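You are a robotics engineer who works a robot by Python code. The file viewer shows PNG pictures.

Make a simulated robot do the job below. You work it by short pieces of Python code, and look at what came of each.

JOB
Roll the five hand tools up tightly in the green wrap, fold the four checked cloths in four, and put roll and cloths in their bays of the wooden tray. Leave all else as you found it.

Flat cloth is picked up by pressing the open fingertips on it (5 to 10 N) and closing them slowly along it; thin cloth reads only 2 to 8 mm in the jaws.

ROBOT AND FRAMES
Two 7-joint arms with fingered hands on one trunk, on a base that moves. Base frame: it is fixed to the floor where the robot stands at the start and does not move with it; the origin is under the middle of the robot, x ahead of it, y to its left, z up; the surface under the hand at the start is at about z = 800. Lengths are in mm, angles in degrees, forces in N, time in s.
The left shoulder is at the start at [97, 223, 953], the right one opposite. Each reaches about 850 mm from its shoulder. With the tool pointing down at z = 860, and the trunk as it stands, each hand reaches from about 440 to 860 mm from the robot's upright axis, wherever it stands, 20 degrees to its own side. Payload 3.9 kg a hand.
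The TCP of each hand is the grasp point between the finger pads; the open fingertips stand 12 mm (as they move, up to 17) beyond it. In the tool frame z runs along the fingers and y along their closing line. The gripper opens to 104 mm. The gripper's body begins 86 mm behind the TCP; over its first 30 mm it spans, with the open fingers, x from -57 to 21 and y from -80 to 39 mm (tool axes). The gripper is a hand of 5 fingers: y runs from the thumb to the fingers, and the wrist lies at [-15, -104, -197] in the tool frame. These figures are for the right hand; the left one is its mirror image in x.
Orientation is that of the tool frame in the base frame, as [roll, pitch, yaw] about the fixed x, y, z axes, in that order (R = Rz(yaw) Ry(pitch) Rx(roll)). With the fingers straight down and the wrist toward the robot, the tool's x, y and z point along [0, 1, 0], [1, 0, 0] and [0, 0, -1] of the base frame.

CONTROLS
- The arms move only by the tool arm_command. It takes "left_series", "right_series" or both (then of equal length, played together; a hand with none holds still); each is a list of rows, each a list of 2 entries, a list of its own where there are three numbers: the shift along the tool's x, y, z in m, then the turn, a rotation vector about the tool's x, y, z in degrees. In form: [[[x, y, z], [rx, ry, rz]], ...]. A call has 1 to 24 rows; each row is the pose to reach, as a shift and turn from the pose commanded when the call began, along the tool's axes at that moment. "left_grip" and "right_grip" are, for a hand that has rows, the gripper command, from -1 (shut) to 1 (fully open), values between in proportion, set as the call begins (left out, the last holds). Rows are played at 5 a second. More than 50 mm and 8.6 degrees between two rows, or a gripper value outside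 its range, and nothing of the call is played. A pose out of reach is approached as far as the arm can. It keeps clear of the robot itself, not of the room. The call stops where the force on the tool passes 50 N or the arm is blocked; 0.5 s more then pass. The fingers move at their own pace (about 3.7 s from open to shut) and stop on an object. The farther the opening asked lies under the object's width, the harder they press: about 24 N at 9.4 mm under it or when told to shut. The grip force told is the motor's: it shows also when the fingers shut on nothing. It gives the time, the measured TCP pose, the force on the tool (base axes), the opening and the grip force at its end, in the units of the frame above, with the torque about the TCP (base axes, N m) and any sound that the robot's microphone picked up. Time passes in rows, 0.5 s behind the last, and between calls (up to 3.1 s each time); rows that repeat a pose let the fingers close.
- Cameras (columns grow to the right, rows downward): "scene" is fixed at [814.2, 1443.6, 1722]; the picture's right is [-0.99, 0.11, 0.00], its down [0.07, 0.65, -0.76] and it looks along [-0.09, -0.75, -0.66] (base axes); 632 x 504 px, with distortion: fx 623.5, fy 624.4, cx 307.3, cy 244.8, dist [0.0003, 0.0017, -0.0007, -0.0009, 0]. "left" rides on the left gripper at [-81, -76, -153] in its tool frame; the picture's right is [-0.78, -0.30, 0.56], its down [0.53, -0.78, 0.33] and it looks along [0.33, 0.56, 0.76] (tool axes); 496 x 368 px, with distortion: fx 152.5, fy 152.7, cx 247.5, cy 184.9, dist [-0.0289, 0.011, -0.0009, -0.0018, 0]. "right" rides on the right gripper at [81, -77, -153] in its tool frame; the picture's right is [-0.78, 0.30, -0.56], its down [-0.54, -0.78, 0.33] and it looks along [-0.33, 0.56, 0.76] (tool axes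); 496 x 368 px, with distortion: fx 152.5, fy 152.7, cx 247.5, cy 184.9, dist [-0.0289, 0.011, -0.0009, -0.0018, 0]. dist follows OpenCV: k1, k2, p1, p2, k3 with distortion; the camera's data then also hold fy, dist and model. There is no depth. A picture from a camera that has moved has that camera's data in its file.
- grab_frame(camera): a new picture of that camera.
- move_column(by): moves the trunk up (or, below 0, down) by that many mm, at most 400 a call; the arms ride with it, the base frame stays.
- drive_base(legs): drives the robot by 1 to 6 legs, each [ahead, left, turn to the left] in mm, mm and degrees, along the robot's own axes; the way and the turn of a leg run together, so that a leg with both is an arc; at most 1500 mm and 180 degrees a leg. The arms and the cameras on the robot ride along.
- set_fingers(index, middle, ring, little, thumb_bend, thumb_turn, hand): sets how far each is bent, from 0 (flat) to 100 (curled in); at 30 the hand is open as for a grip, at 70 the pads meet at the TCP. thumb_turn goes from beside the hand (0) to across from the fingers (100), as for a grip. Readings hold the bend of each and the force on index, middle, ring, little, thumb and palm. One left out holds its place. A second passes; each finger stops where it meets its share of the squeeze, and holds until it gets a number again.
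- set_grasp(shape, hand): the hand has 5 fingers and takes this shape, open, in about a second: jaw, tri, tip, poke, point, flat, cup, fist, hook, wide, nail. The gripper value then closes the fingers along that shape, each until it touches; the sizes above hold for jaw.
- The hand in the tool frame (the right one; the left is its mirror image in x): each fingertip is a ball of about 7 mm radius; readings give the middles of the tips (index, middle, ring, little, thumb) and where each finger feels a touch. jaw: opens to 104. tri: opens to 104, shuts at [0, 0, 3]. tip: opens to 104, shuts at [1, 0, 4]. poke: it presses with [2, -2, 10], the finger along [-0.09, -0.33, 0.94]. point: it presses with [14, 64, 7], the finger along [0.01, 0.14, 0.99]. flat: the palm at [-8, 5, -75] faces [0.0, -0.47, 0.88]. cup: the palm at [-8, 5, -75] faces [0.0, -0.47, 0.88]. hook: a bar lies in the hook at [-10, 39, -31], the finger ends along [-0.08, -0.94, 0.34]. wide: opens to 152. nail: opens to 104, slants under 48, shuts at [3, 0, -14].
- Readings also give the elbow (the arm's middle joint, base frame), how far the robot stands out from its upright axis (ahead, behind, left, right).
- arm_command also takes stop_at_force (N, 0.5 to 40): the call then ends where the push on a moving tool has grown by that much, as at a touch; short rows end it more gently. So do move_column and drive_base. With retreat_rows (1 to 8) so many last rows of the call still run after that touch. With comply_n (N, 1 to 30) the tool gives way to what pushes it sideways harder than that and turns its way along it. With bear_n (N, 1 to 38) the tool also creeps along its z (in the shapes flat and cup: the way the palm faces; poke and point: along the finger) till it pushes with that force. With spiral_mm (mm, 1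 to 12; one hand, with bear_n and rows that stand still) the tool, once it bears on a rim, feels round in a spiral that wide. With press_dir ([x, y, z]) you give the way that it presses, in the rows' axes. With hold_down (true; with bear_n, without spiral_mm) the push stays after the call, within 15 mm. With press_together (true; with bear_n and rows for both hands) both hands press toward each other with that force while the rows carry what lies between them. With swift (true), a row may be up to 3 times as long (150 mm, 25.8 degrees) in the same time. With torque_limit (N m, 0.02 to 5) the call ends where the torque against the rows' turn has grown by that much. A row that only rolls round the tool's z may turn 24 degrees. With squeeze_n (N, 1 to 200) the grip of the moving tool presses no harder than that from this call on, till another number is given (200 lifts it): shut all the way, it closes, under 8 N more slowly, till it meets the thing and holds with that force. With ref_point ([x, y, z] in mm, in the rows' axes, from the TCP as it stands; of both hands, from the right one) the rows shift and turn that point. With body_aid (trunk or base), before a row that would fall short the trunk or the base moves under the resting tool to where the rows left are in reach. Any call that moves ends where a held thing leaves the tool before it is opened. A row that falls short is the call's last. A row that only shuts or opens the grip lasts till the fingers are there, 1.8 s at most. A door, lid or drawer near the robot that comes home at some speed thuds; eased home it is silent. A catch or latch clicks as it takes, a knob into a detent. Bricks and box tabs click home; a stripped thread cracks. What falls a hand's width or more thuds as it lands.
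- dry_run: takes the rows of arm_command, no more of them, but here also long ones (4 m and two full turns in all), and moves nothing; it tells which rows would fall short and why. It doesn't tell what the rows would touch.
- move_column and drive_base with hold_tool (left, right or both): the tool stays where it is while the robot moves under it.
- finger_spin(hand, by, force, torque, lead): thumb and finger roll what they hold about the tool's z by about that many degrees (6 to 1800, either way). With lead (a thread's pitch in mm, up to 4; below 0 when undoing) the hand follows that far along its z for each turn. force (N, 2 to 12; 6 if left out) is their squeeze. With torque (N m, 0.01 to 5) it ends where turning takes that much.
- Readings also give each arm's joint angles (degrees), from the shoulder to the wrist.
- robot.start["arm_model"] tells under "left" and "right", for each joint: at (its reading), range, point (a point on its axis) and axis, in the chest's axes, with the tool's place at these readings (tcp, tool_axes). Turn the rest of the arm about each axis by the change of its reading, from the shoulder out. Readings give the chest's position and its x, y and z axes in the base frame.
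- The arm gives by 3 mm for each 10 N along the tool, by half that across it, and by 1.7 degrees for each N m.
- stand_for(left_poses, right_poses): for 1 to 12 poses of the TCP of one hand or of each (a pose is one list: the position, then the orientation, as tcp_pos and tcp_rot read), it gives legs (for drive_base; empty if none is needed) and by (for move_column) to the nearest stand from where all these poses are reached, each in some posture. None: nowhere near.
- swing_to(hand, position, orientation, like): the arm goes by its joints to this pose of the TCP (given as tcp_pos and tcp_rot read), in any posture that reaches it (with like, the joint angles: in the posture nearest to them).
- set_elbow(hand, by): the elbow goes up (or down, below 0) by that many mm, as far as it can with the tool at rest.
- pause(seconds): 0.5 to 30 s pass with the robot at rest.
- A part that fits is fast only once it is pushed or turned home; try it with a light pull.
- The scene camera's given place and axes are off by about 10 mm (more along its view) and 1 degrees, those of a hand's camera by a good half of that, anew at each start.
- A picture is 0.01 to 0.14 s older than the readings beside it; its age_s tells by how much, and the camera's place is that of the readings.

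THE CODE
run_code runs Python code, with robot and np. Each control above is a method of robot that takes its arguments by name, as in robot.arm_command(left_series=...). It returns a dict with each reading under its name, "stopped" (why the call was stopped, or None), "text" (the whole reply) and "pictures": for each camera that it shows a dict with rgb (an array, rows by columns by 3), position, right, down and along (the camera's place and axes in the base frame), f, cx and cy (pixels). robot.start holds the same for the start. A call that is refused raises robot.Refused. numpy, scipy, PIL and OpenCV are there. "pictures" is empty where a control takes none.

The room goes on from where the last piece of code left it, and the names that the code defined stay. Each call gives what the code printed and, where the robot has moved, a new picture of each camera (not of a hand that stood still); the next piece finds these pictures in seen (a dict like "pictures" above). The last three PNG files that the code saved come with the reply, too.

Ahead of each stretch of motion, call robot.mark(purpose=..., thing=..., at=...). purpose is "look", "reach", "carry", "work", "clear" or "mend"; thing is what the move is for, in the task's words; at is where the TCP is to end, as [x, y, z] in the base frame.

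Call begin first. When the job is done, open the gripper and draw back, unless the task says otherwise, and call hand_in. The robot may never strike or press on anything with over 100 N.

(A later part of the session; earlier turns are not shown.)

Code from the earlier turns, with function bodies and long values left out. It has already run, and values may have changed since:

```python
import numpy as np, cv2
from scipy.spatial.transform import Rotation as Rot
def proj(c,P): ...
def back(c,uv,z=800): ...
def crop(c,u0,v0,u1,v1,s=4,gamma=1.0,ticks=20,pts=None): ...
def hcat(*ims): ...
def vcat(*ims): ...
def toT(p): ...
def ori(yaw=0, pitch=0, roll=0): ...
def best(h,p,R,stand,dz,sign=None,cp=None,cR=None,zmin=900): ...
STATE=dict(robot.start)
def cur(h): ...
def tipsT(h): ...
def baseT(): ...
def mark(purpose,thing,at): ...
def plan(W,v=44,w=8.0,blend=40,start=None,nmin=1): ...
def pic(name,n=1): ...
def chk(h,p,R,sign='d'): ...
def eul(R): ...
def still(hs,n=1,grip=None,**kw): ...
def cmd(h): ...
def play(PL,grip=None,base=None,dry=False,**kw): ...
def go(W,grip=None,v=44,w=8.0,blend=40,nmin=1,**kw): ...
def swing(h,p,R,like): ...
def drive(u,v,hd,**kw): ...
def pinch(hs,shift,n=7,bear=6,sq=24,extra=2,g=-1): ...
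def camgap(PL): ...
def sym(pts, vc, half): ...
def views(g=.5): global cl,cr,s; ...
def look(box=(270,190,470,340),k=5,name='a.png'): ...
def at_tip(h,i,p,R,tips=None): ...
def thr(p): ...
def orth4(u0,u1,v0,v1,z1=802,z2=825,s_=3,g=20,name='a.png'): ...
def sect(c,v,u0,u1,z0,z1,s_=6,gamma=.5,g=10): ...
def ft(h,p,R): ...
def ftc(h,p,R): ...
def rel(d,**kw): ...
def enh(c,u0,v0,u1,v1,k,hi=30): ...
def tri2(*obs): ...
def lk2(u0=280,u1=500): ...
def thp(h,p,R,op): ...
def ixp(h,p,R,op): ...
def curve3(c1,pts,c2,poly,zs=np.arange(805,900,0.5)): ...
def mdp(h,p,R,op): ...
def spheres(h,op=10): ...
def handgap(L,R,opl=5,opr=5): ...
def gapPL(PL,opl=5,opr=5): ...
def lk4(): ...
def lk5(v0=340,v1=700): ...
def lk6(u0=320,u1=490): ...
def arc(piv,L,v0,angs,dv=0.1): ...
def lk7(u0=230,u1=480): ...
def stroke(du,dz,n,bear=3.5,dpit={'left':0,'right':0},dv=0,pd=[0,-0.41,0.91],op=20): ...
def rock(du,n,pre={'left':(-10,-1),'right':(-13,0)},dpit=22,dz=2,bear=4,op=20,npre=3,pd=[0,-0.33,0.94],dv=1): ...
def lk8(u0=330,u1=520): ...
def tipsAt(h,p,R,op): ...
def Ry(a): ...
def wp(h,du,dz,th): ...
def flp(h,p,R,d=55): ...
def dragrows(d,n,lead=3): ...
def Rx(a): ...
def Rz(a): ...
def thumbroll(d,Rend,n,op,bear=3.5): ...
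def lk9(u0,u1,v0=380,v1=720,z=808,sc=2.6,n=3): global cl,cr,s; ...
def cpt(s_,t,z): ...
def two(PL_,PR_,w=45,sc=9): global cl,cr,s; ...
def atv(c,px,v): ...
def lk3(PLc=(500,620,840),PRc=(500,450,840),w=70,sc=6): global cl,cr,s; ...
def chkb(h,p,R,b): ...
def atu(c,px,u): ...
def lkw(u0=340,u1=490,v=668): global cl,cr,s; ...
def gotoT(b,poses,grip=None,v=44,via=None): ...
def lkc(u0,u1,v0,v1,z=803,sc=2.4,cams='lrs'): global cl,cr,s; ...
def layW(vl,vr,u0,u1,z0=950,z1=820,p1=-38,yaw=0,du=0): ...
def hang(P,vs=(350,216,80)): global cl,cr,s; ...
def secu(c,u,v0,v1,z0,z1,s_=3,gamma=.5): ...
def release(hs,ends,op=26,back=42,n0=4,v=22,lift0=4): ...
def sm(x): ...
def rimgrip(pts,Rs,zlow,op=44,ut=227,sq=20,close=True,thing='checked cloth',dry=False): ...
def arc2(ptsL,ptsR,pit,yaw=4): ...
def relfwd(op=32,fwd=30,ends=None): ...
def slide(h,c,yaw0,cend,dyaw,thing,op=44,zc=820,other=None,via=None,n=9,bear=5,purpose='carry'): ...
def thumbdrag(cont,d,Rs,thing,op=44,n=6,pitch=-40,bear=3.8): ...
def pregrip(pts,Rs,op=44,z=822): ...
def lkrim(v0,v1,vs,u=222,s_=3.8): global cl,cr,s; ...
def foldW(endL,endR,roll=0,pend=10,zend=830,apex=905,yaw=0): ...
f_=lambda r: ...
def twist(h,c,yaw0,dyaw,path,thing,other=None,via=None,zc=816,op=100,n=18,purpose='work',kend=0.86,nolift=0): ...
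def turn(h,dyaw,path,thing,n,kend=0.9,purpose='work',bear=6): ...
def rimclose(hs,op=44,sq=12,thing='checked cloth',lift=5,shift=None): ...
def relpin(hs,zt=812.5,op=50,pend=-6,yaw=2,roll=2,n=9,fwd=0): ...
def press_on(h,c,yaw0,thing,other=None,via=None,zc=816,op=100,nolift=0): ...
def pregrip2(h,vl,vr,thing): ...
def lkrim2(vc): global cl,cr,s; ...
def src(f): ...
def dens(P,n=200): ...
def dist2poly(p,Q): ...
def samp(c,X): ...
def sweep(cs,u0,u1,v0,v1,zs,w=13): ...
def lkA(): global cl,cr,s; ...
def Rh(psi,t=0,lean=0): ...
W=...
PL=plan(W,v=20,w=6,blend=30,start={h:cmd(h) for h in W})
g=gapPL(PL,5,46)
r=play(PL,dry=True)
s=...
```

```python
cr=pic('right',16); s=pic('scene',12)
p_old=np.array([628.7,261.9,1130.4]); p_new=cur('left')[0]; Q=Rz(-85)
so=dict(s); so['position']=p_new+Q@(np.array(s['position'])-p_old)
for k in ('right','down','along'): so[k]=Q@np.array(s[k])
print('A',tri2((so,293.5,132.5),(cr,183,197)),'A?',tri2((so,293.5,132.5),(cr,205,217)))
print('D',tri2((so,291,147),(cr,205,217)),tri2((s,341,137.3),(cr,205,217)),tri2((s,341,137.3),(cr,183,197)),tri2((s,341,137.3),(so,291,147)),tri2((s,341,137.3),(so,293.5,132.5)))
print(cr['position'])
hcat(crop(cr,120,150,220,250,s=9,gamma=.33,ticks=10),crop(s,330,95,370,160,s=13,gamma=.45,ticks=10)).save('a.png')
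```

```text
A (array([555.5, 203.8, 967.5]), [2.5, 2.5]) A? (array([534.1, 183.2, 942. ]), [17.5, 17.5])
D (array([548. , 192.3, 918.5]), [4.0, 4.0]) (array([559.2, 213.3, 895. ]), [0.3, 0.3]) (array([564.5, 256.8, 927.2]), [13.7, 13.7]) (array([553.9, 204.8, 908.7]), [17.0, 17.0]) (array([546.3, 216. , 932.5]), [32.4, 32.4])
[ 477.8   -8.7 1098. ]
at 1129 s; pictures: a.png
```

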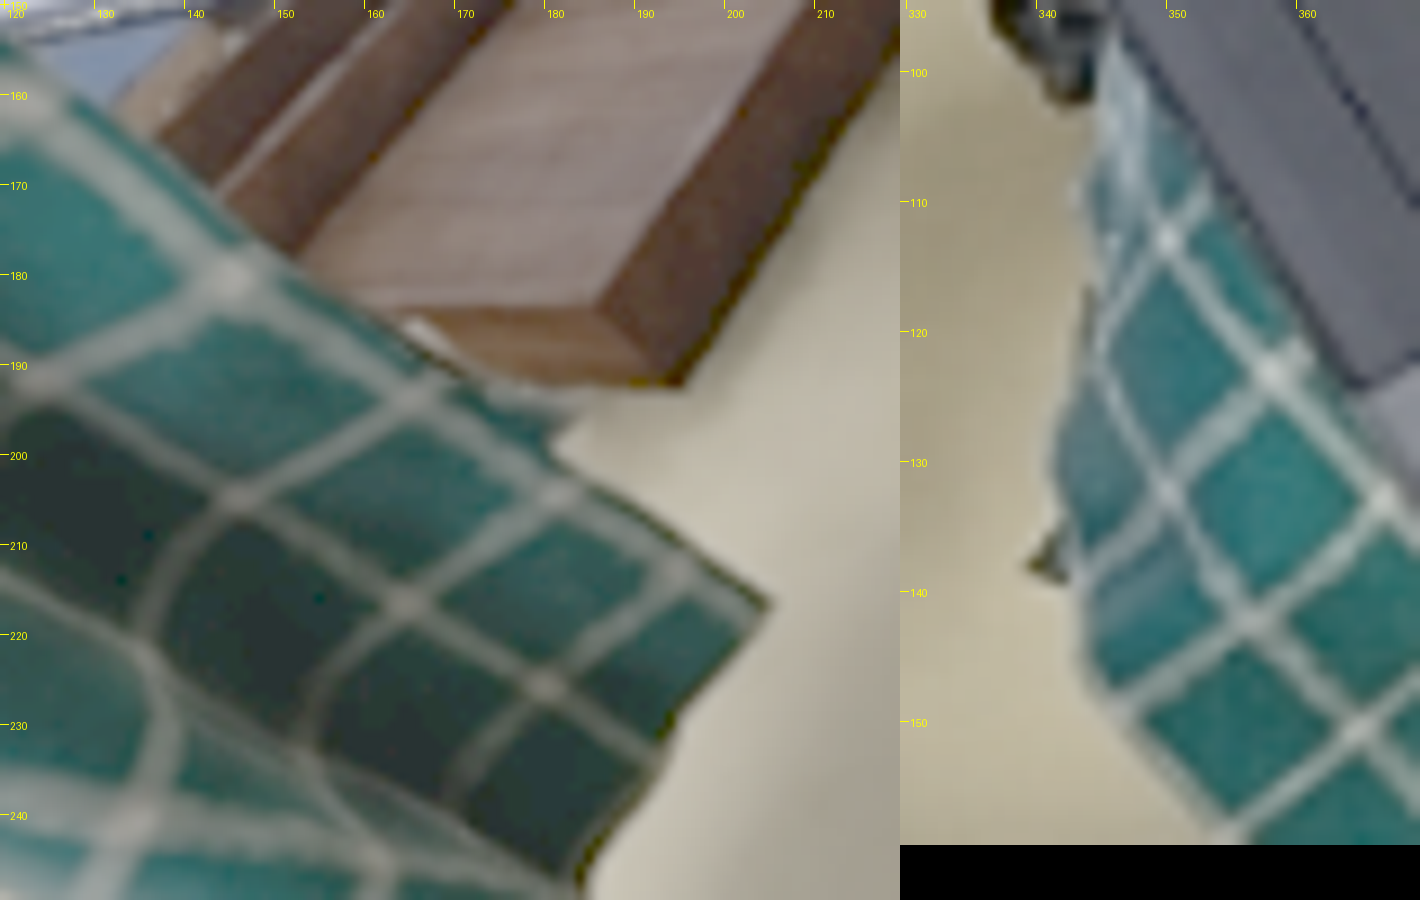

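```python
cr1=cr
Rg=Rh(108,16)
W={'right':[(np.array([562,158,985.]),Rg)]}
PL=plan(W,v=22,w=6,start={'right':cmd('right')}); g=gapPL({'right':PL['right'],'left':[cmd('left')]*len(PL['right'])},5,46); print(g); r=play(PL,dry=True)
if 'every row is in reach' in r['text'] and g[0]>15:
    mark('reach','free corner of the teal checked cloth',PL['right'][-1][0]); play(PL); print(tipsT('right'))
    cr=pic('right',16); s=pic('scene',10); print(cr['position'])
    hcat(crop(cr,120,130,280,290,s=6,gamma=.33,ticks=10,pts=None),crop(s,320,75,370,160,s=11,gamma=.45,ticks=10)).save('a.png')
    print(proj(cr,np.array([[555.5,203.8,967.5],[559.2,213.3,895.]])))
```

```text
(np.float64(163.8), 10, 0)
dry 6 every row is in reach
right fingertips at the last pose, as now bent (base frame): [[612.0, -19.0, 990.0], [612.0, -23.0, 974.0], [613.0, -32.0, 960.0], [615.0, -47.0, 949.0], [551.0, -21.0, 985.0]]
right T [561.6 157.9 985.2] ypr [17.8 -0.  74.1] F [-1.1  0.9 -1.7] gap 46.2 gf 0.1 ff [0.0, 0.0, 0.0, 0.0, 0.0, 0.1] q [ 62.  37. -56.  86. 118. -39.  24.]
[[587.9 172.  990.2]
 [589.4 168.1 974.5]
 [591.6 159.7 959. ]
 [599.8 146.2 947.7]
 [531.8 151.1 984.7]]
[ 528.    16.7 1103.5]
[[234.7 215.9]
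 [258.8 232.8]]
at 1131 s; pictures: scene, right, a.png
```

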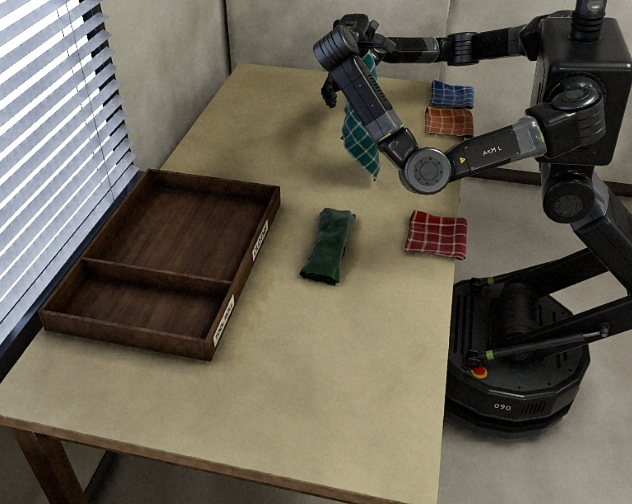

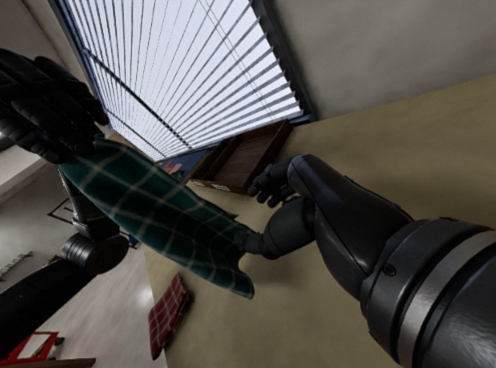

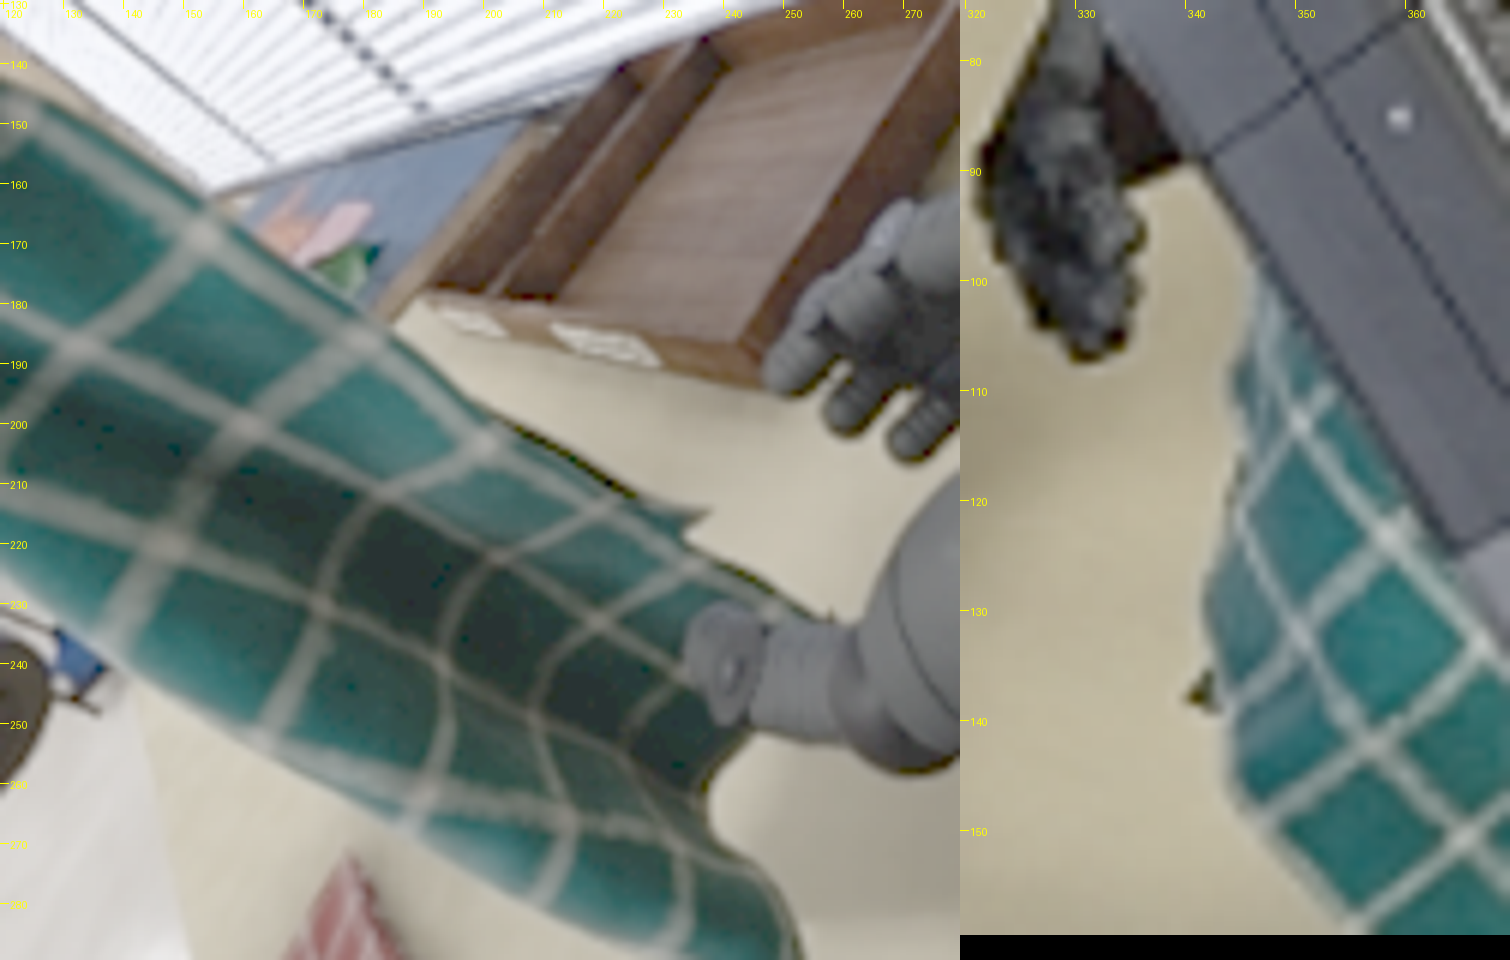

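```python
print('A',tri2((cr1,184.5,195),(cr,238,214.7)),tri2((cr1,184.5,195),(cr,238,214.7),(so,293.5,132.5)))
for a,b in (((194,213.5),(247,230.5)),((181,204.5),(233,224)),((165,194),(218,215)),((145,180.5),(199,204)),((120.5,161),(178,187)),((164.5,216.5),(219,233)),((146,205),(202,222)),((123,192),(183,213)),((205,216.5),(258,232))):
    P=tri2((cr1,*a),(cr,*b)); print(a,P,proj(s,P[0][None]).round(1))
# hem 1 and hem 2 as seen before the turn, assuming 33 mm cells from A
A=tri2((cr1,184.5,195),(cr,238,214.7),(so,293.5,132.5))[0]; print(proj(s,A[None]))
o=np.array(so['position'])
def nxt(P,px,L):
    q=np.asarray(back(so,px,700.)).ravel(); d=(q-o)/np.linalg.norm(q-o); b=d@(o-P); c=(o-P)@(o-P)-L*L; D=b*b-c
    return [(o+d*t).round(0) for t in (-b-np.sqrt(max(D,0)),-b+np.sqrt(max(D,0)))]
print(nxt(A,(296.3,121.7),30),nxt(A,(304.8,136.7),28))
```

```text
A (array([558.4, 195.5, 969.9]), [0.1, 0.1]) (array([558.7, 202.9, 967.3]), [2.6, 2.6, 5.0])
(194, 213.5) (array([550. , 210.6, 924.7]), [0.3, 0.3]) [[345.2 127.2]]
(181, 204.5) (array([544.4, 199.5, 964.4]), [0.9, 0.9]) [[348.7 111.6]]
(165, 194) (array([542.2, 198.9, 994.9]), [0.5, 0.5]) [[350.1 100.7]]
(145, 180.5) (array([ 539.5,  196.3, 1027.2]), [0.5, 0.5]) [[351.9  88.6]]
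(120.5, 161) (array([ 541.5,  200.7, 1058.5]), [0.2, 0.2]) [[351.4  77.5]]
(164.5, 216.5) (array([522.7, 225.7, 959.5]), [0.1, 0.1]) [[355.2 119.2]]
(146, 205) (array([523.1, 230.8, 991.9]), [0.5, 0.5]) [[355.4 108.5]]
(123, 192) (array([ 519.9,  221.5, 1027.9]), [0.4, 0.4]) [[358.   93.7]]
(205, 216.5) (array([560.4, 216.6, 893.4]), [0.7, 0.7]) [[340.4 138.4]]
[[343.  110.6]]
[array([542., 209., 993.]), array([542., 209., 993.])] [array([552., 234., 961.]), array([552., 234., 961.])]
at 1131 s; pictures: none, as the robot has not moved
```

```python
W={'right':[thp('right',P,Rg,46) for P in ((572,180,946),(573,217,939),(530,221,941),(531,224,980))]}
PL=plan(W,v=14,w=6,blend=9,start={'right':cmd('right')}); g=gapPL({'right':PL['right'],'left':[cmd('left')]*len(PL['right'])},5,46); print(g,len(PL['right'])); r=play(PL,dry=True)
if 'every row is in reach' in r['text'] and g[0]>15:
    mark('reach','free corner of the teal checked cloth',PL['right'][-1][0]); play(PL); print(tipsT('right'))
    cr=pic('right',16); s=pic('scene',10); print(cr['position'])
    hcat(crop(cr,150,140,300,300,s=6,gamma=.3,ticks=10,pts=None),crop(s,320,75,370,160,s=11,gamma=.45,ticks=10)).save('a.png')
```

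```text
(np.float64(123.1), 5, 34) 14
dry 14 every row is in reach
right fingertips at the last pose, as now bent (base frame): [[634.0, 51.0, 986.0], [634.0, 46.0, 970.0], [634.0, 38.0, 955.0], [636.0, 22.0, 944.0], [573.0, 48.0, 980.0]]
right T [560.2 229.8 980.9] ypr [17.8 -0.  74.1] F [-0.6  1.2 -1.5] gap 46.2 gf 0.0 ff [0.0, 0.1, 0.0, 0.0, 0.1, 0.1] q [ 66.  30. -63.  85. 112. -31.  31.]
[[586.6 243.9 985.9]
 [588.  240.  970.2]
 [590.2 231.6 954.7]
 [598.4 218.1 943.4]
 [530.5 223.  980.4]]
[ 526.8   88.5 1099.2]
at 1135 s; pictures: scene, right, a.png
```

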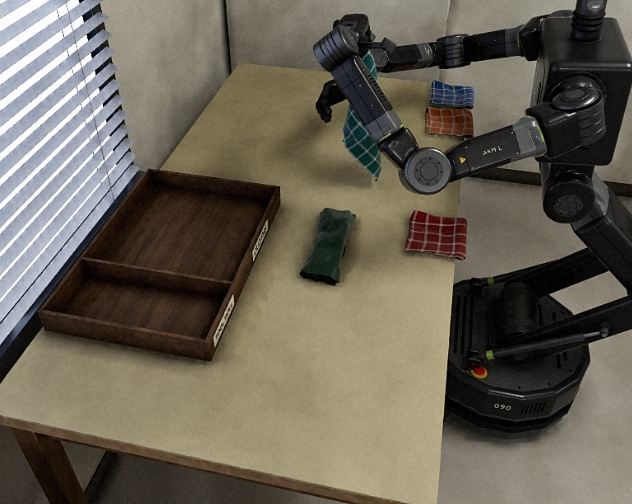

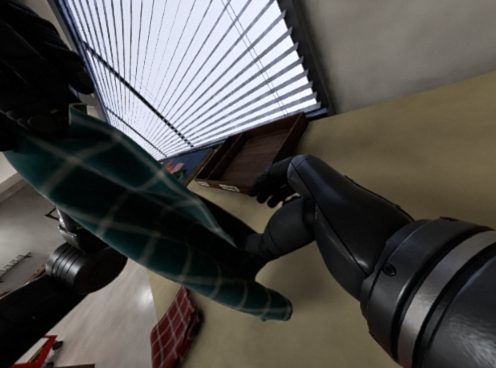

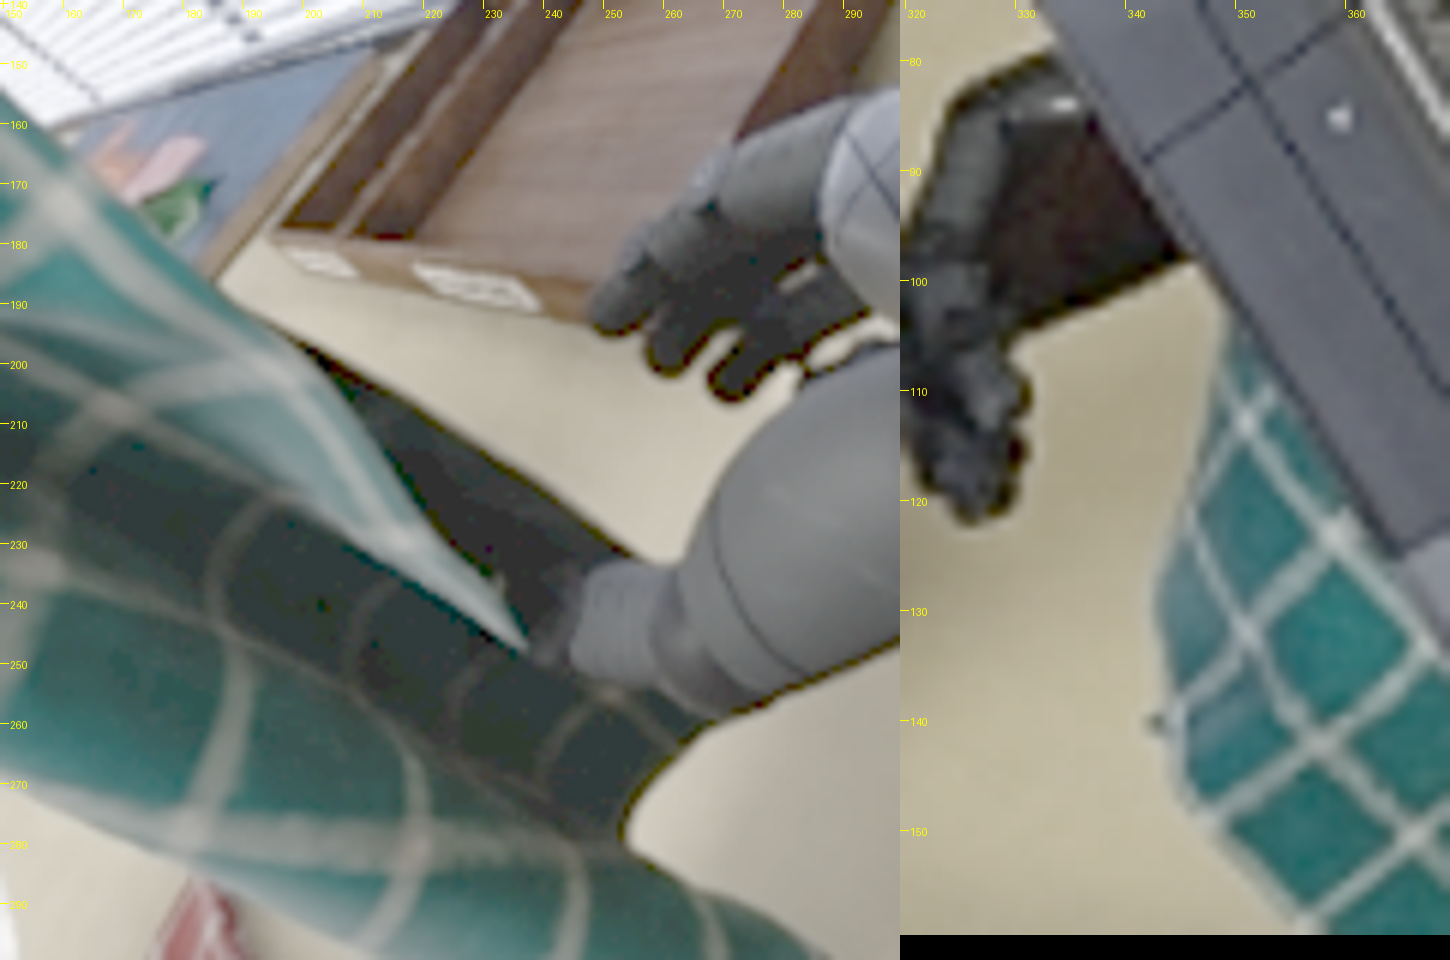

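```python
print(proj(cr,np.array([[545,197,968.],[540,208,995.],[548,203,968.]])))
rimclose(['right'],op=46,thing='free corner of the teal checked cloth',lift=0,shift={'right':(7,3,0)},sq=12)
cr=pic('right',16); s=pic('scene',10)
hcat(crop(cr,150,140,300,300,s=6,gamma=.3,ticks=10,pts=None),crop(s,320,75,370,160,s=11,gamma=.45,ticks=10)).save('a.png')
```

```text
[[267.9 238.5]
 [243.6 228. ]
 [265.2 234.1]]
right T [546.3 226.1 981.3] ypr [17.8 -0.  74.1] F [-0.6  1.2 -1.5] gap 0.0 gf 11.8 ff [0.0, 0.1, 0.0, 0.0, 0.0, 0.0] q [ 66.  33. -64.  89. 111. -29.  34.]
[[550.6 233.1 984.1]
 [548.2 229.6 969.3]
 [549.1 218.5 953.8]
 [537.4 228.1 979.4]]
at 1140 s; pictures: scene, right, a.png
```

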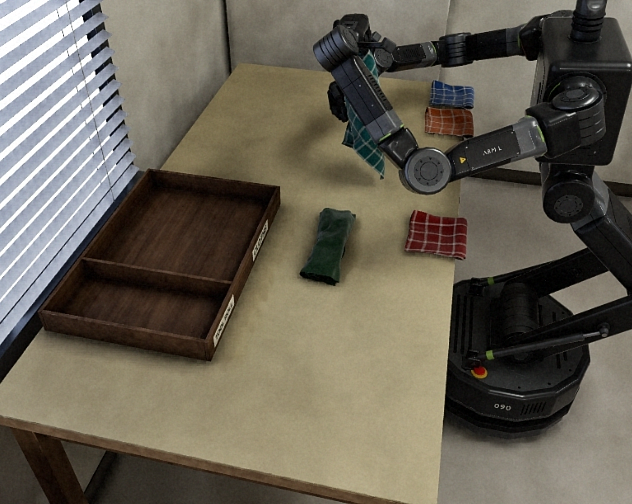

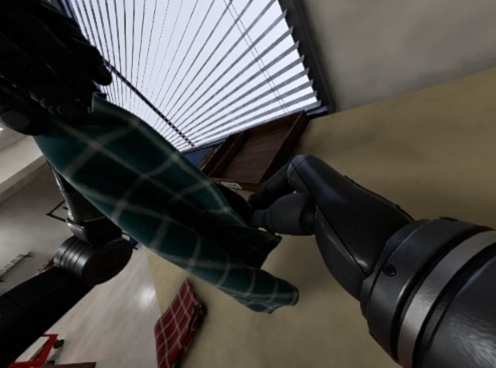

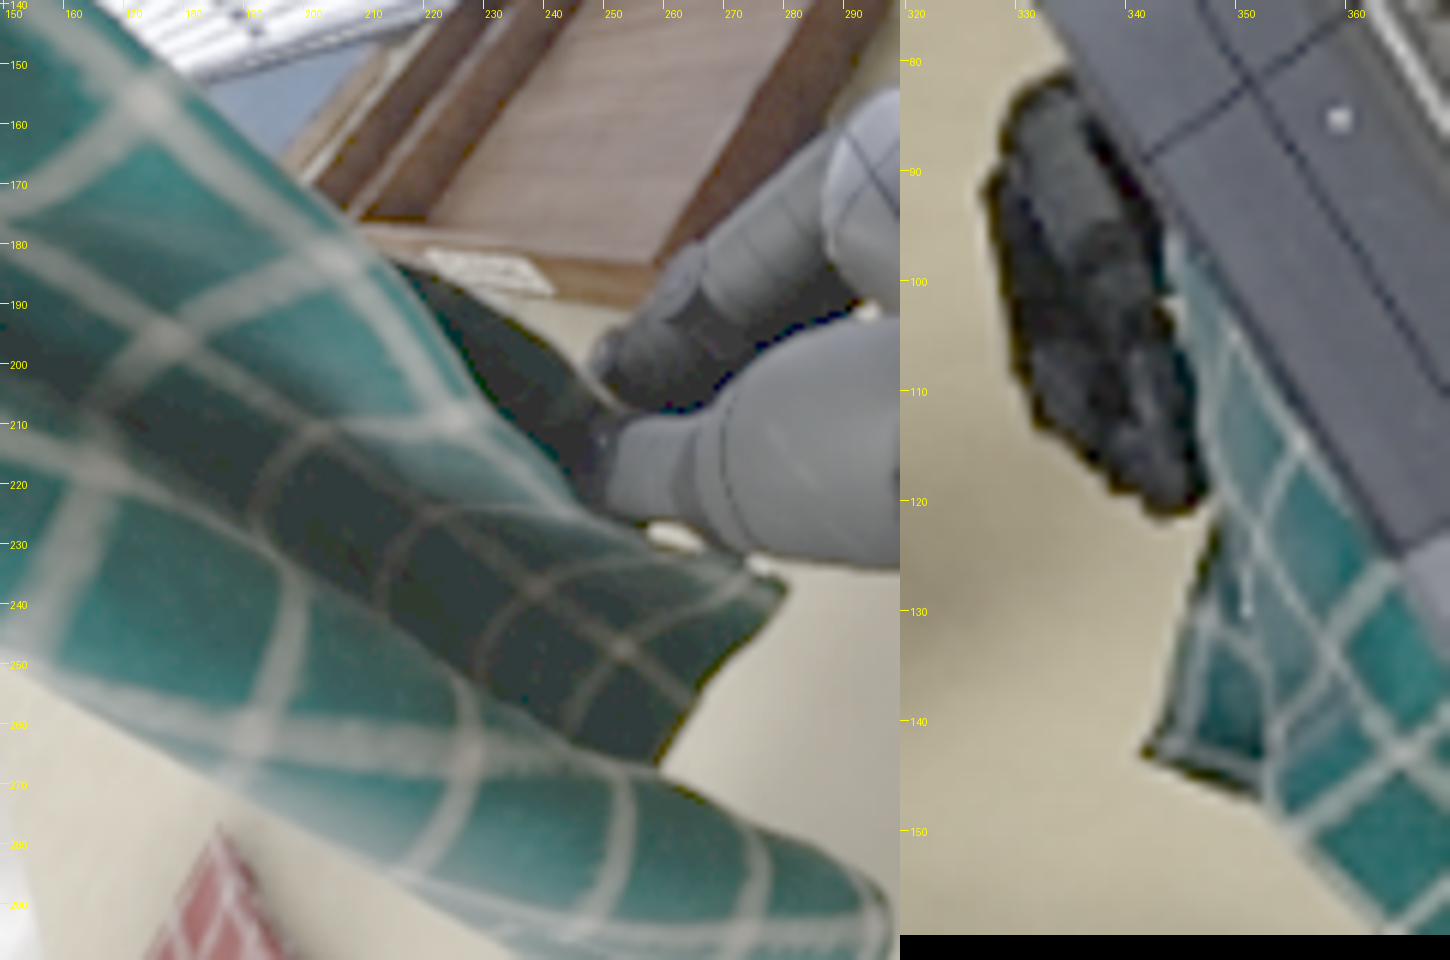

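```python
print([(j['range']) for j in robot.start['arm_model']['left']['joints']] if 'joints' in robot.start['arm_model']['left'] else robot.start['arm_model']['left'].keys())
pl,Rl=cmd('left')
WL=[];WR=[]
for a,zl,t,psi,du in ((25,1150,24,104,42),(50,1140,38,98,36),(78,1130,52,92,26)):
    P=np.array([pl[0],pl[1]+a*.2,zl]); d=np.sqrt(172**2-du**2)
    WL.append((P,Rl)); WR.append((P+[du,-d*np.sin(np.radians(a)),-d*np.cos(np.radians(a))],Rh(psi,t)))
W={'left':WL,'right':WR}
PL=plan(W,v=20,w=6,blend=25,start={h:cmd(h) for h in W}); g=gapPL(PL,5,5); print(g,len(PL['left']),[int(np.linalg.norm(a[0]-b[0])) for a,b in zip(PL['left'],PL['right'])]); r=play(PL,dry=True)
if 'every row is in reach' in r['text'] and g[0]>15:
    mark('work','teal checked cloth',PL['right'][-1][0]); play(PL)
    cl=pic('left',8); cr=pic('right',8); s=pic('scene',8)
    vcat(hcat(crop(cl,190,120,450,368,s=2.8,gamma=.4,ticks=0),crop(cr,40,120,300,368,s=2.8,gamma=.4,ticks=0)),crop(s,310,20,410,190,s=4,gamma=.45,ticks=0)).save('a.png')
```

```text
dict_keys(['at', 'range', 'point', 'axis', 'slides', 'tcp', 'tool_axes'])
(np.float64(132.7), 5, 34) 11 [173, 170, 168, 167, 167, 168, 168, 167, 167, 170, 171]
dry 11 every row is in reach
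left fingertips at the last pose, as now bent (base frame): [[552.0, 80.0, 1130.0], [570.0, 74.0, 1126.0], [588.0, 74.0, 1127.0], [605.0, 74.0, 1135.0], [562.0, 84.0, 1124.0]]
right fingertips at the last pose, as now bent (base frame): [[543.0, -79.0, 1094.0], [537.0, -89.0, 1084.0], [530.0, -105.0, 1078.0], [526.0, -124.0, 1078.0], [529.0, -78.0, 1091.0]]
left T [ 508.7  253.  1130.7] ypr [-84.9 -40.2 -10. ] F [-0.2 -0.9  0.1] gap 0.0 gf 12.0 ff [0.0, 0.0, 0.1, 0.0, 0.0, 0.1] q [ 71.  28. -27.  81. 117. -82. -36.]
right T [ 534.8   85.9 1095.3] ypr [ 1.9  0.  38.3] F [-0.6  1.1 -1.6] gap 0.0 gf 11.9 ff [0.0, 0.0, 0.1, 0.0, 0.0, 0.1] q [101.  50. -76. 106.  85. -58.  71.]
at 1144 s; pictures: scene, right, left, a.png
```

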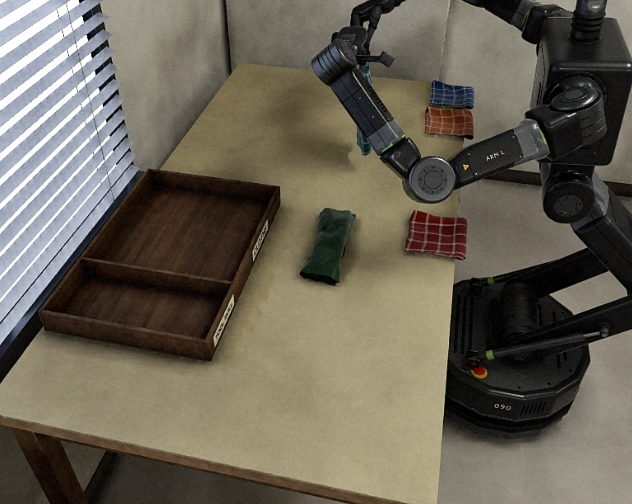

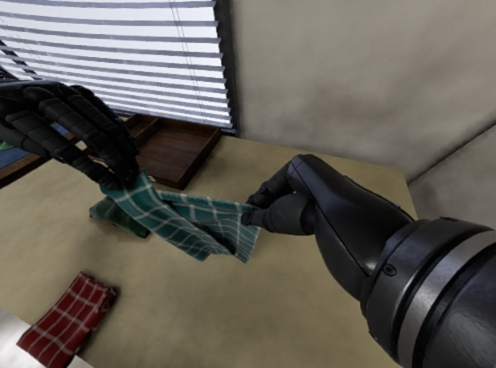

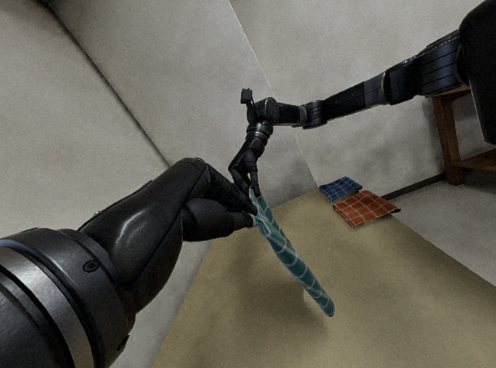

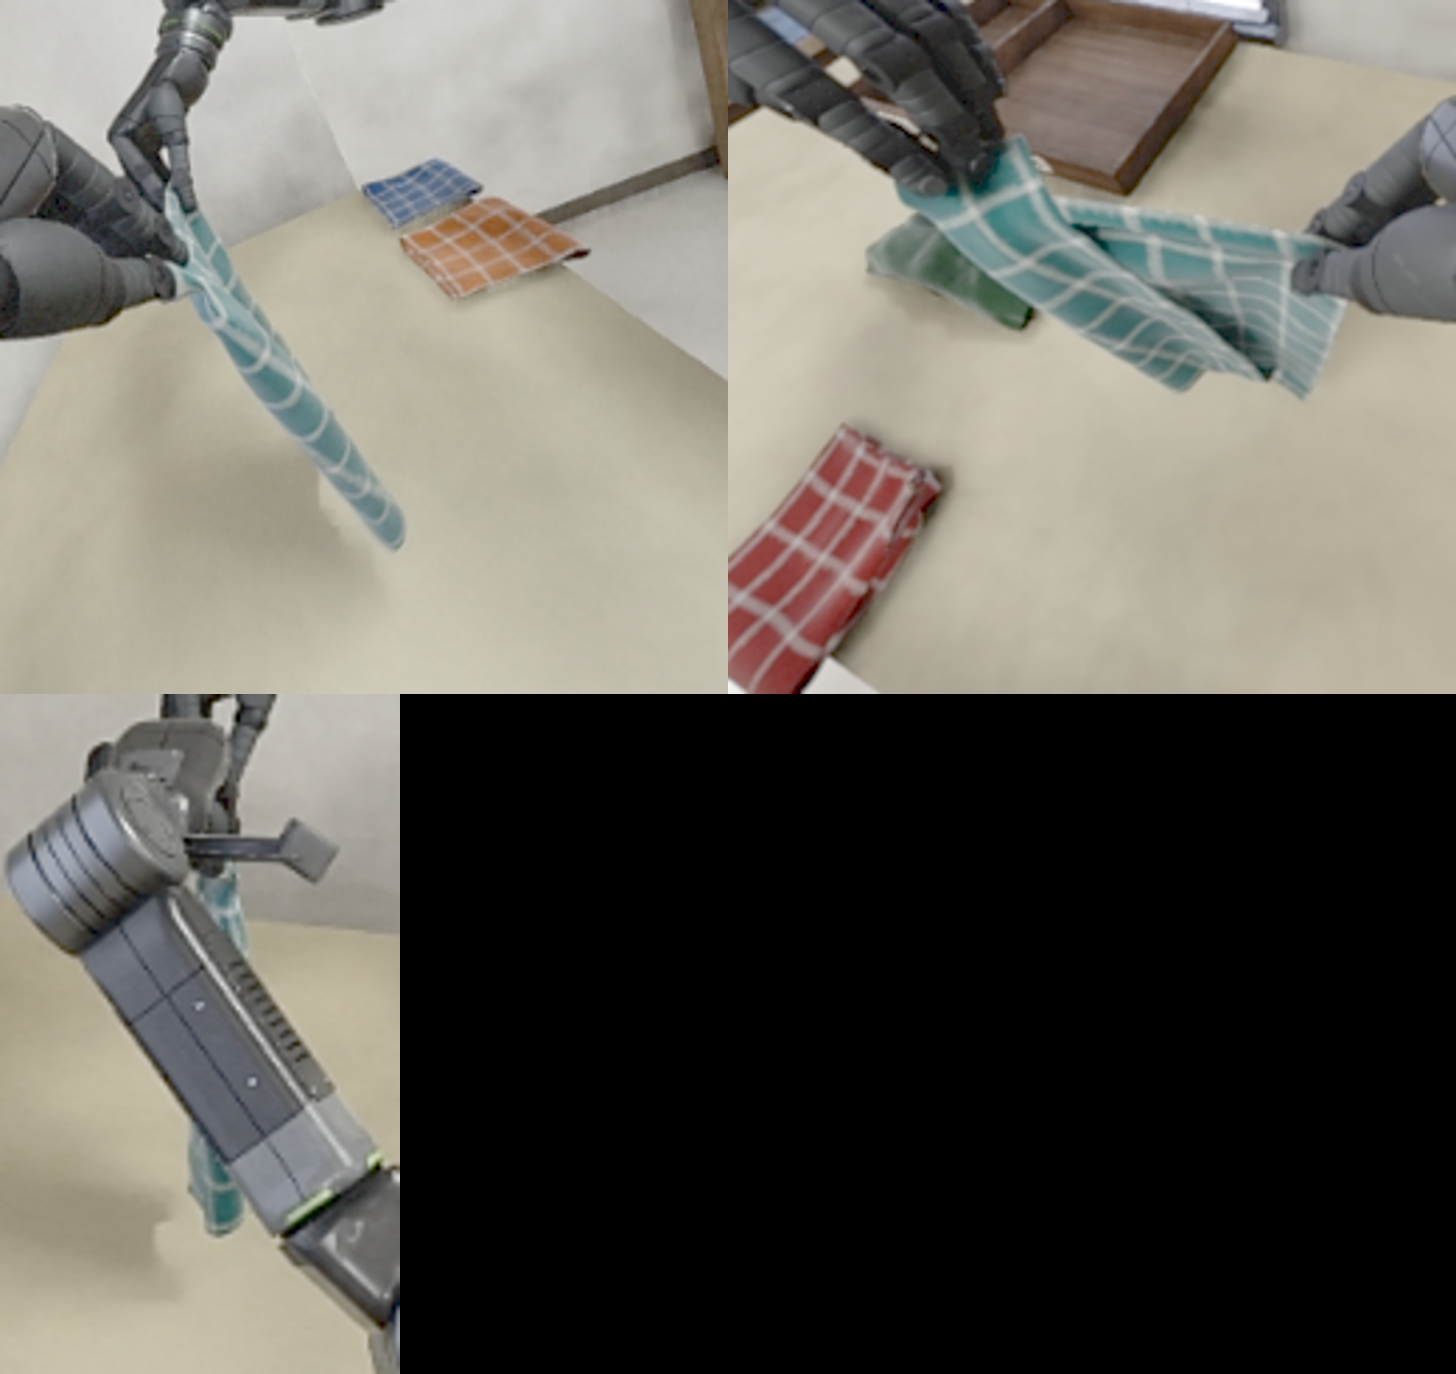

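```python
am=robot.start['arm_model']['left']; print(np.array(am['range']).round().tolist())
ax=np.array(am['tool_axes']); a7=np.array(am['axis'][-1]); print(ax@a7, ax.T@a7)
pl,Rl=cmd('left'); pr,Rr=cmd('right')
aL=np.array([15,-104,-197.]); aL=-aL/np.linalg.norm(aL); print(Rl@aL)
def prn(R,th,a=aL): return R@Rot.from_rotvec(np.radians(th)*a).as_matrix()
for th in (45,90,120,140,160,180):
    R=prn(Rl,th); print(th,R.T.round(2).tolist(),f_(chk('left',pl,R)),f_(chk('left',np.array([500,280,850.]),R)))
```

```text
[[-66.0, 170.0], [-23.0, 147.0], [-147.0, 147.0], [2.0, 144.0], [-164.0, 164.0], [-115.0, 115.0], [-172.0, 172.0]]
[-0.  -0.6 -0.8] [ 0.2 -0.8 -0.5]
[-0.1 -0.9 -0.4]
45 [[0.78, -0.26, 0.56], [-0.58, -0.62, 0.52], [0.21, -0.74, -0.64]] (32, [75, 32, -36, 79, 130, -83, -86]) (33, [48, 35, -41, 72, 128, -81, -121])
90 [[0.12, -0.31, 0.94], [-0.93, -0.36, 0.0], [0.34, -0.88, -0.33]] (25, [80, 37, -46, 79, 138, -85, -135]) (10, [44, 30, -31, 72, 117, -93, -162])
120 [[-0.38, -0.22, 0.9], [-0.88, -0.21, -0.43], [0.28, -0.95, -0.11]] (15, [71, 27, -26, 79, 121, -100, -156]) (18, [67, 43, -78, 72, 145, -76, 153])
140 [[-0.67, -0.11, 0.73], [-0.72, -0.13, -0.68], [0.17, -0.98, 0.01]] (7, [102, 45, -85, 79, 156, -80, 160]) (31, [60, 42, -65, 72, 133, -80, 139])
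160 [[-0.87, 0.02, 0.49], [-0.48, -0.09, -0.87], [0.03, -1.0, 0.09]] (20, [86, 41, -58, 79, 137, -87, 152]) (34, [60, 42, -65, 72, 130, -78, 120])
180 [[-0.97, 0.15, 0.18], [-0.2, -0.1, -0.98], [-0.13, -0.98, 0.12]] (29, [86, 41, -58, 79, 133, -86, 132]) (36, [60, 42, -65, 72, 127, -76, 101])
at 1144 s; pictures: none, as the robot has not moved
```

```python
a7=np.array([0,.6,.8])
WL=[(pl+np.array([-15,-2,-6])*k*2,prn(Rl,115*k,a7)) for k in (0.33,0.66,1)]
WR=[(pr+np.array([-27,-7,8])*k*2,Rh(92,52+8*k)) for k in (0.33,0.66,1)]
W={'left':WL,'right':WR}; print(WL[-1][1].T.round(2))
PL=plan(W,v=20,w=8,blend=25,start={h:cmd(h) for h in W}); g=gapPL(PL,5,5); print(g,len(PL['left']),[int(np.linalg.norm(a[0]-b[0])) for a,b in zip(PL['left'],PL['right'])]); r=play(PL,dry=True)
def lkH():
    global cl,cr,s
    cl=pic('left',8); cr=pic('right',8); s=pic('scene',8)
    c=proj(s,((cur('left')[0]+cur('right')[0])/2-[0,0,90])[None])[0].astype(int)
    vcat(hcat(crop(cl,190,60,490,368,s=2.4,gamma=.4,ticks=0),crop(cr,40,120,300,368,s=2.9,gamma=.4,ticks=0)),crop(s,c[0]-70,max(0,c[1]-80),c[0]+70,c[1]+80,s=4,gamma=.45,ticks=0)).save('a.png')
if 'every row is in reach' in r['text'] and g[0]>15:
    mark('work','teal checked cloth',PL['left'][-1][0]); play(PL); lkH()
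```

```text
[[-0.3 -0.2  0.9]
 [-0.8 -0.5 -0.4]
 [ 0.5 -0.8 -0. ]]
(np.float64(136.8), 5, 0) 16 [172, 172, 172, 172, 172, 172, 172, 173, 173, 173, 174, 174, 175, 175, 176, 176]
dry 16 every row is in reach
left fingertips at the last pose, as now bent (base frame): [[533.0, 84.0, 1109.0], [527.0, 81.0, 1127.0], [522.0, 86.0, 1144.0], [512.0, 96.0, 1158.0], [537.0, 86.0, 1121.0]]
right fingertips at the last pose, as now bent (base frame): [[487.0, -76.0, 1109.0], [481.0, -87.0, 1100.0], [473.0, -103.0, 1097.0], [470.0, -122.0, 1100.0], [474.0, -76.0, 1107.0]]
left T [ 479.3  249.6 1118.8] ypr [-148.3   21.2   89.8] F [-0.6 -0.4  1.4] gap 0.0 gf 11.6 ff [0.0, 0.0, 0.0, 0.0, 0.0, 0.1] q [  53.   25.  -10.  104.  108.  -88. -140.]
right T [ 481.3   71.5 1111.6] ypr [ 1.8 -0.1 30.1] F [ 0.  -0.1 -1.6] gap 0.0 gf 11.9 ff [0.0, 0.1, 0.1, 0.0, 0.0, 0.1] q [107.  53. -74. 115.  85. -69.  75.]
at 1149 s; pictures: scene, right, left, a.png
```

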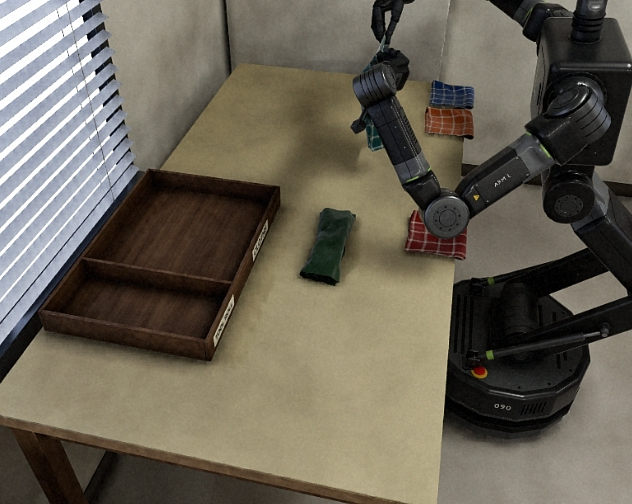

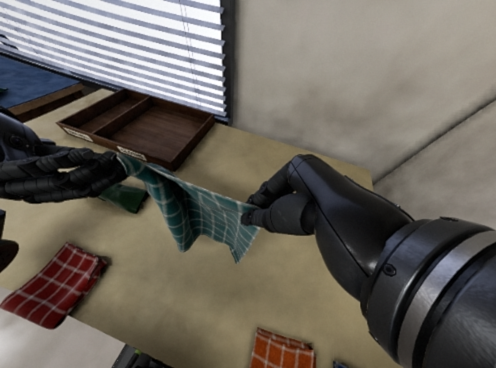

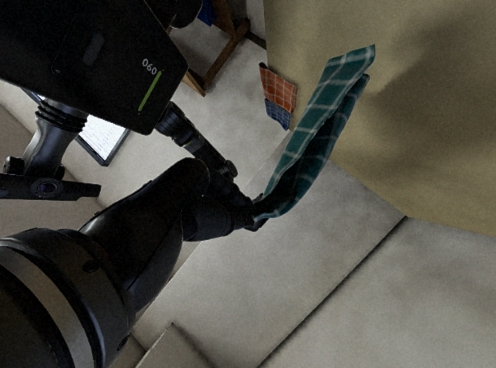

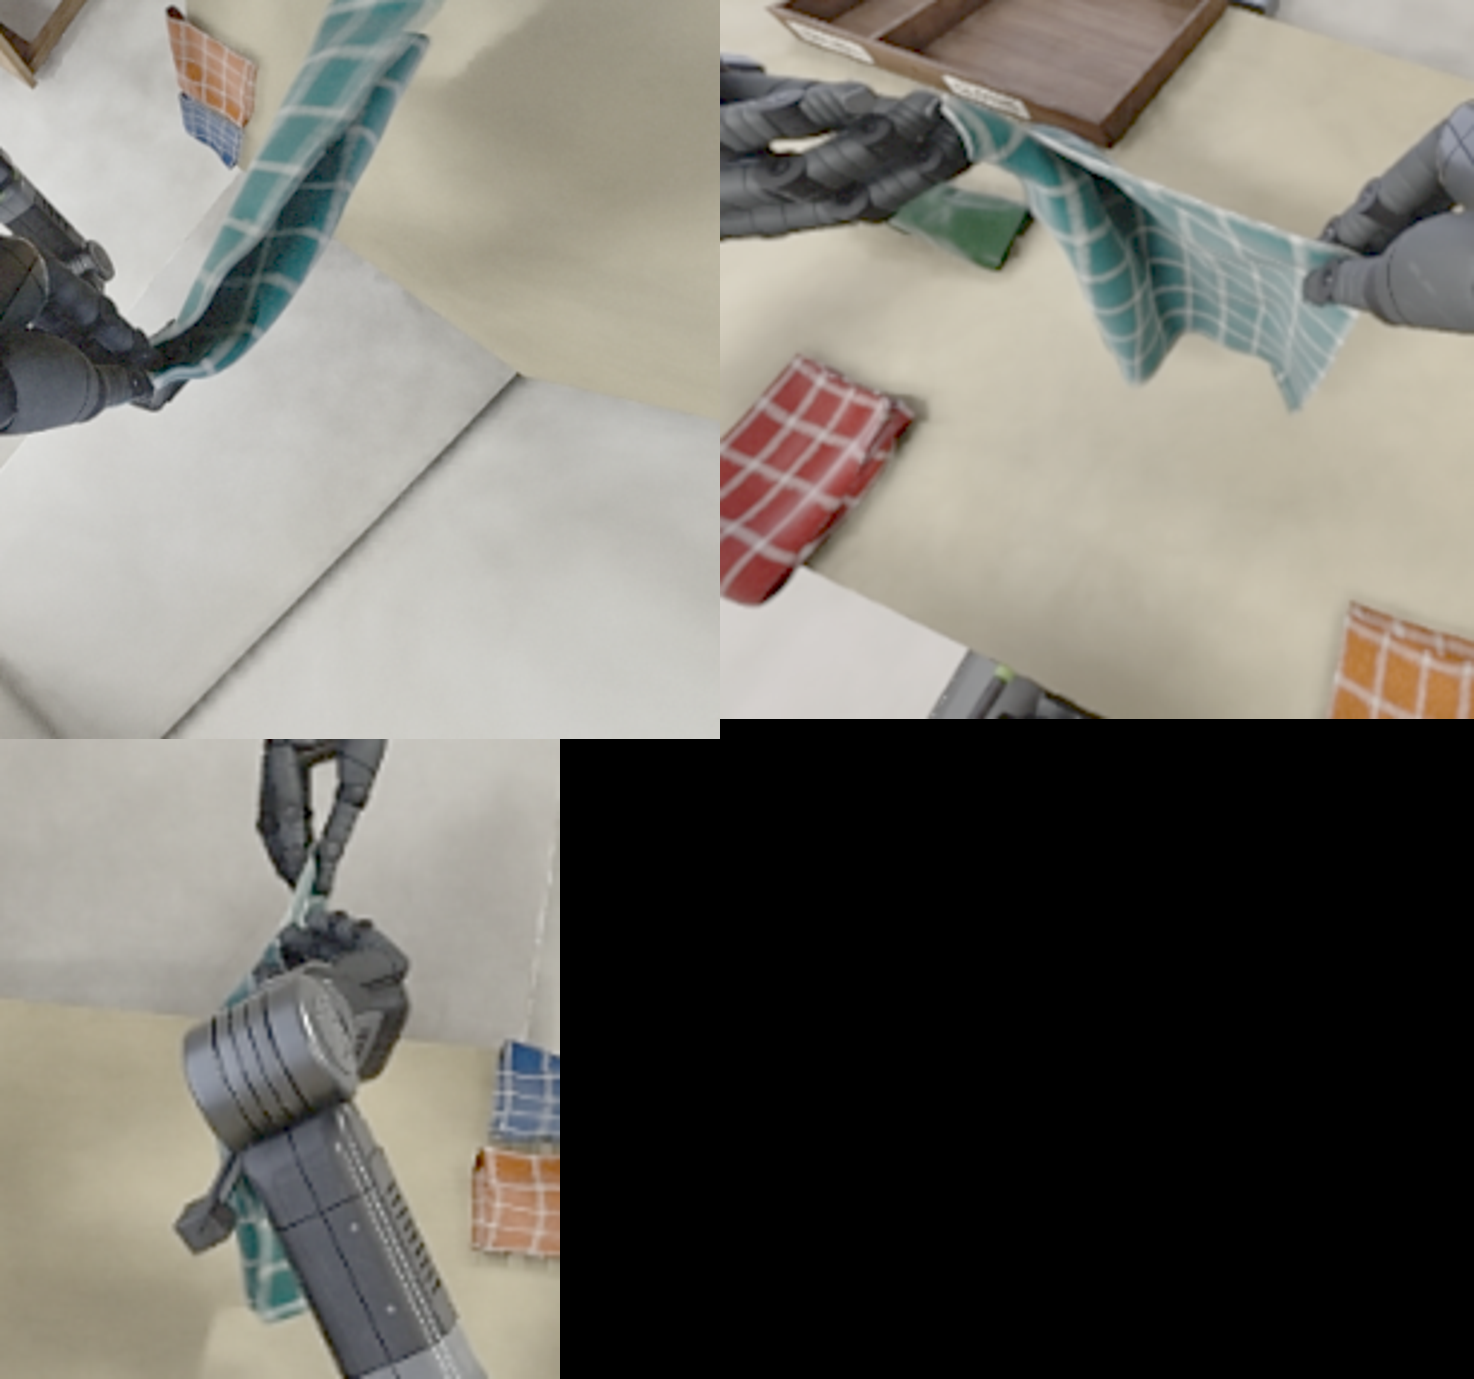

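```python
cr=pic('right',12); cl=pic('left',12)
print(toT(STATE['left_elbow']),toT(STATE['right_elbow']),baseT())
pl,Rl=cmd('left'); pr,Rr=cmd('right')
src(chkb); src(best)
hcat(crop(cr,105,140,275,275,s=6,gamma=.4,ticks=10),crop(cl,240,35,390,235,s=4,gamma=.36,ticks=10)).save('a.png')
```

```text
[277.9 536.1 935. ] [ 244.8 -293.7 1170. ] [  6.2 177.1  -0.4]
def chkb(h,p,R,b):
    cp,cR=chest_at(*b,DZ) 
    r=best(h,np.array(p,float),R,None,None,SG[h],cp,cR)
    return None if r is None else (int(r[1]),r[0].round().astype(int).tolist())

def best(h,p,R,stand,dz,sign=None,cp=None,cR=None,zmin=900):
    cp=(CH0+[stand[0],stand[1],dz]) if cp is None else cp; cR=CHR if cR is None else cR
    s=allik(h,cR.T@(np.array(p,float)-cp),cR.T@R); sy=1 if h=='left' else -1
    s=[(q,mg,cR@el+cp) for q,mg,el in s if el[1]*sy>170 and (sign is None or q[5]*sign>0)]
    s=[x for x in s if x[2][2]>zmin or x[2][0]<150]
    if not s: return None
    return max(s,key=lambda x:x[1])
at 1149 s; pictures: a.png
```

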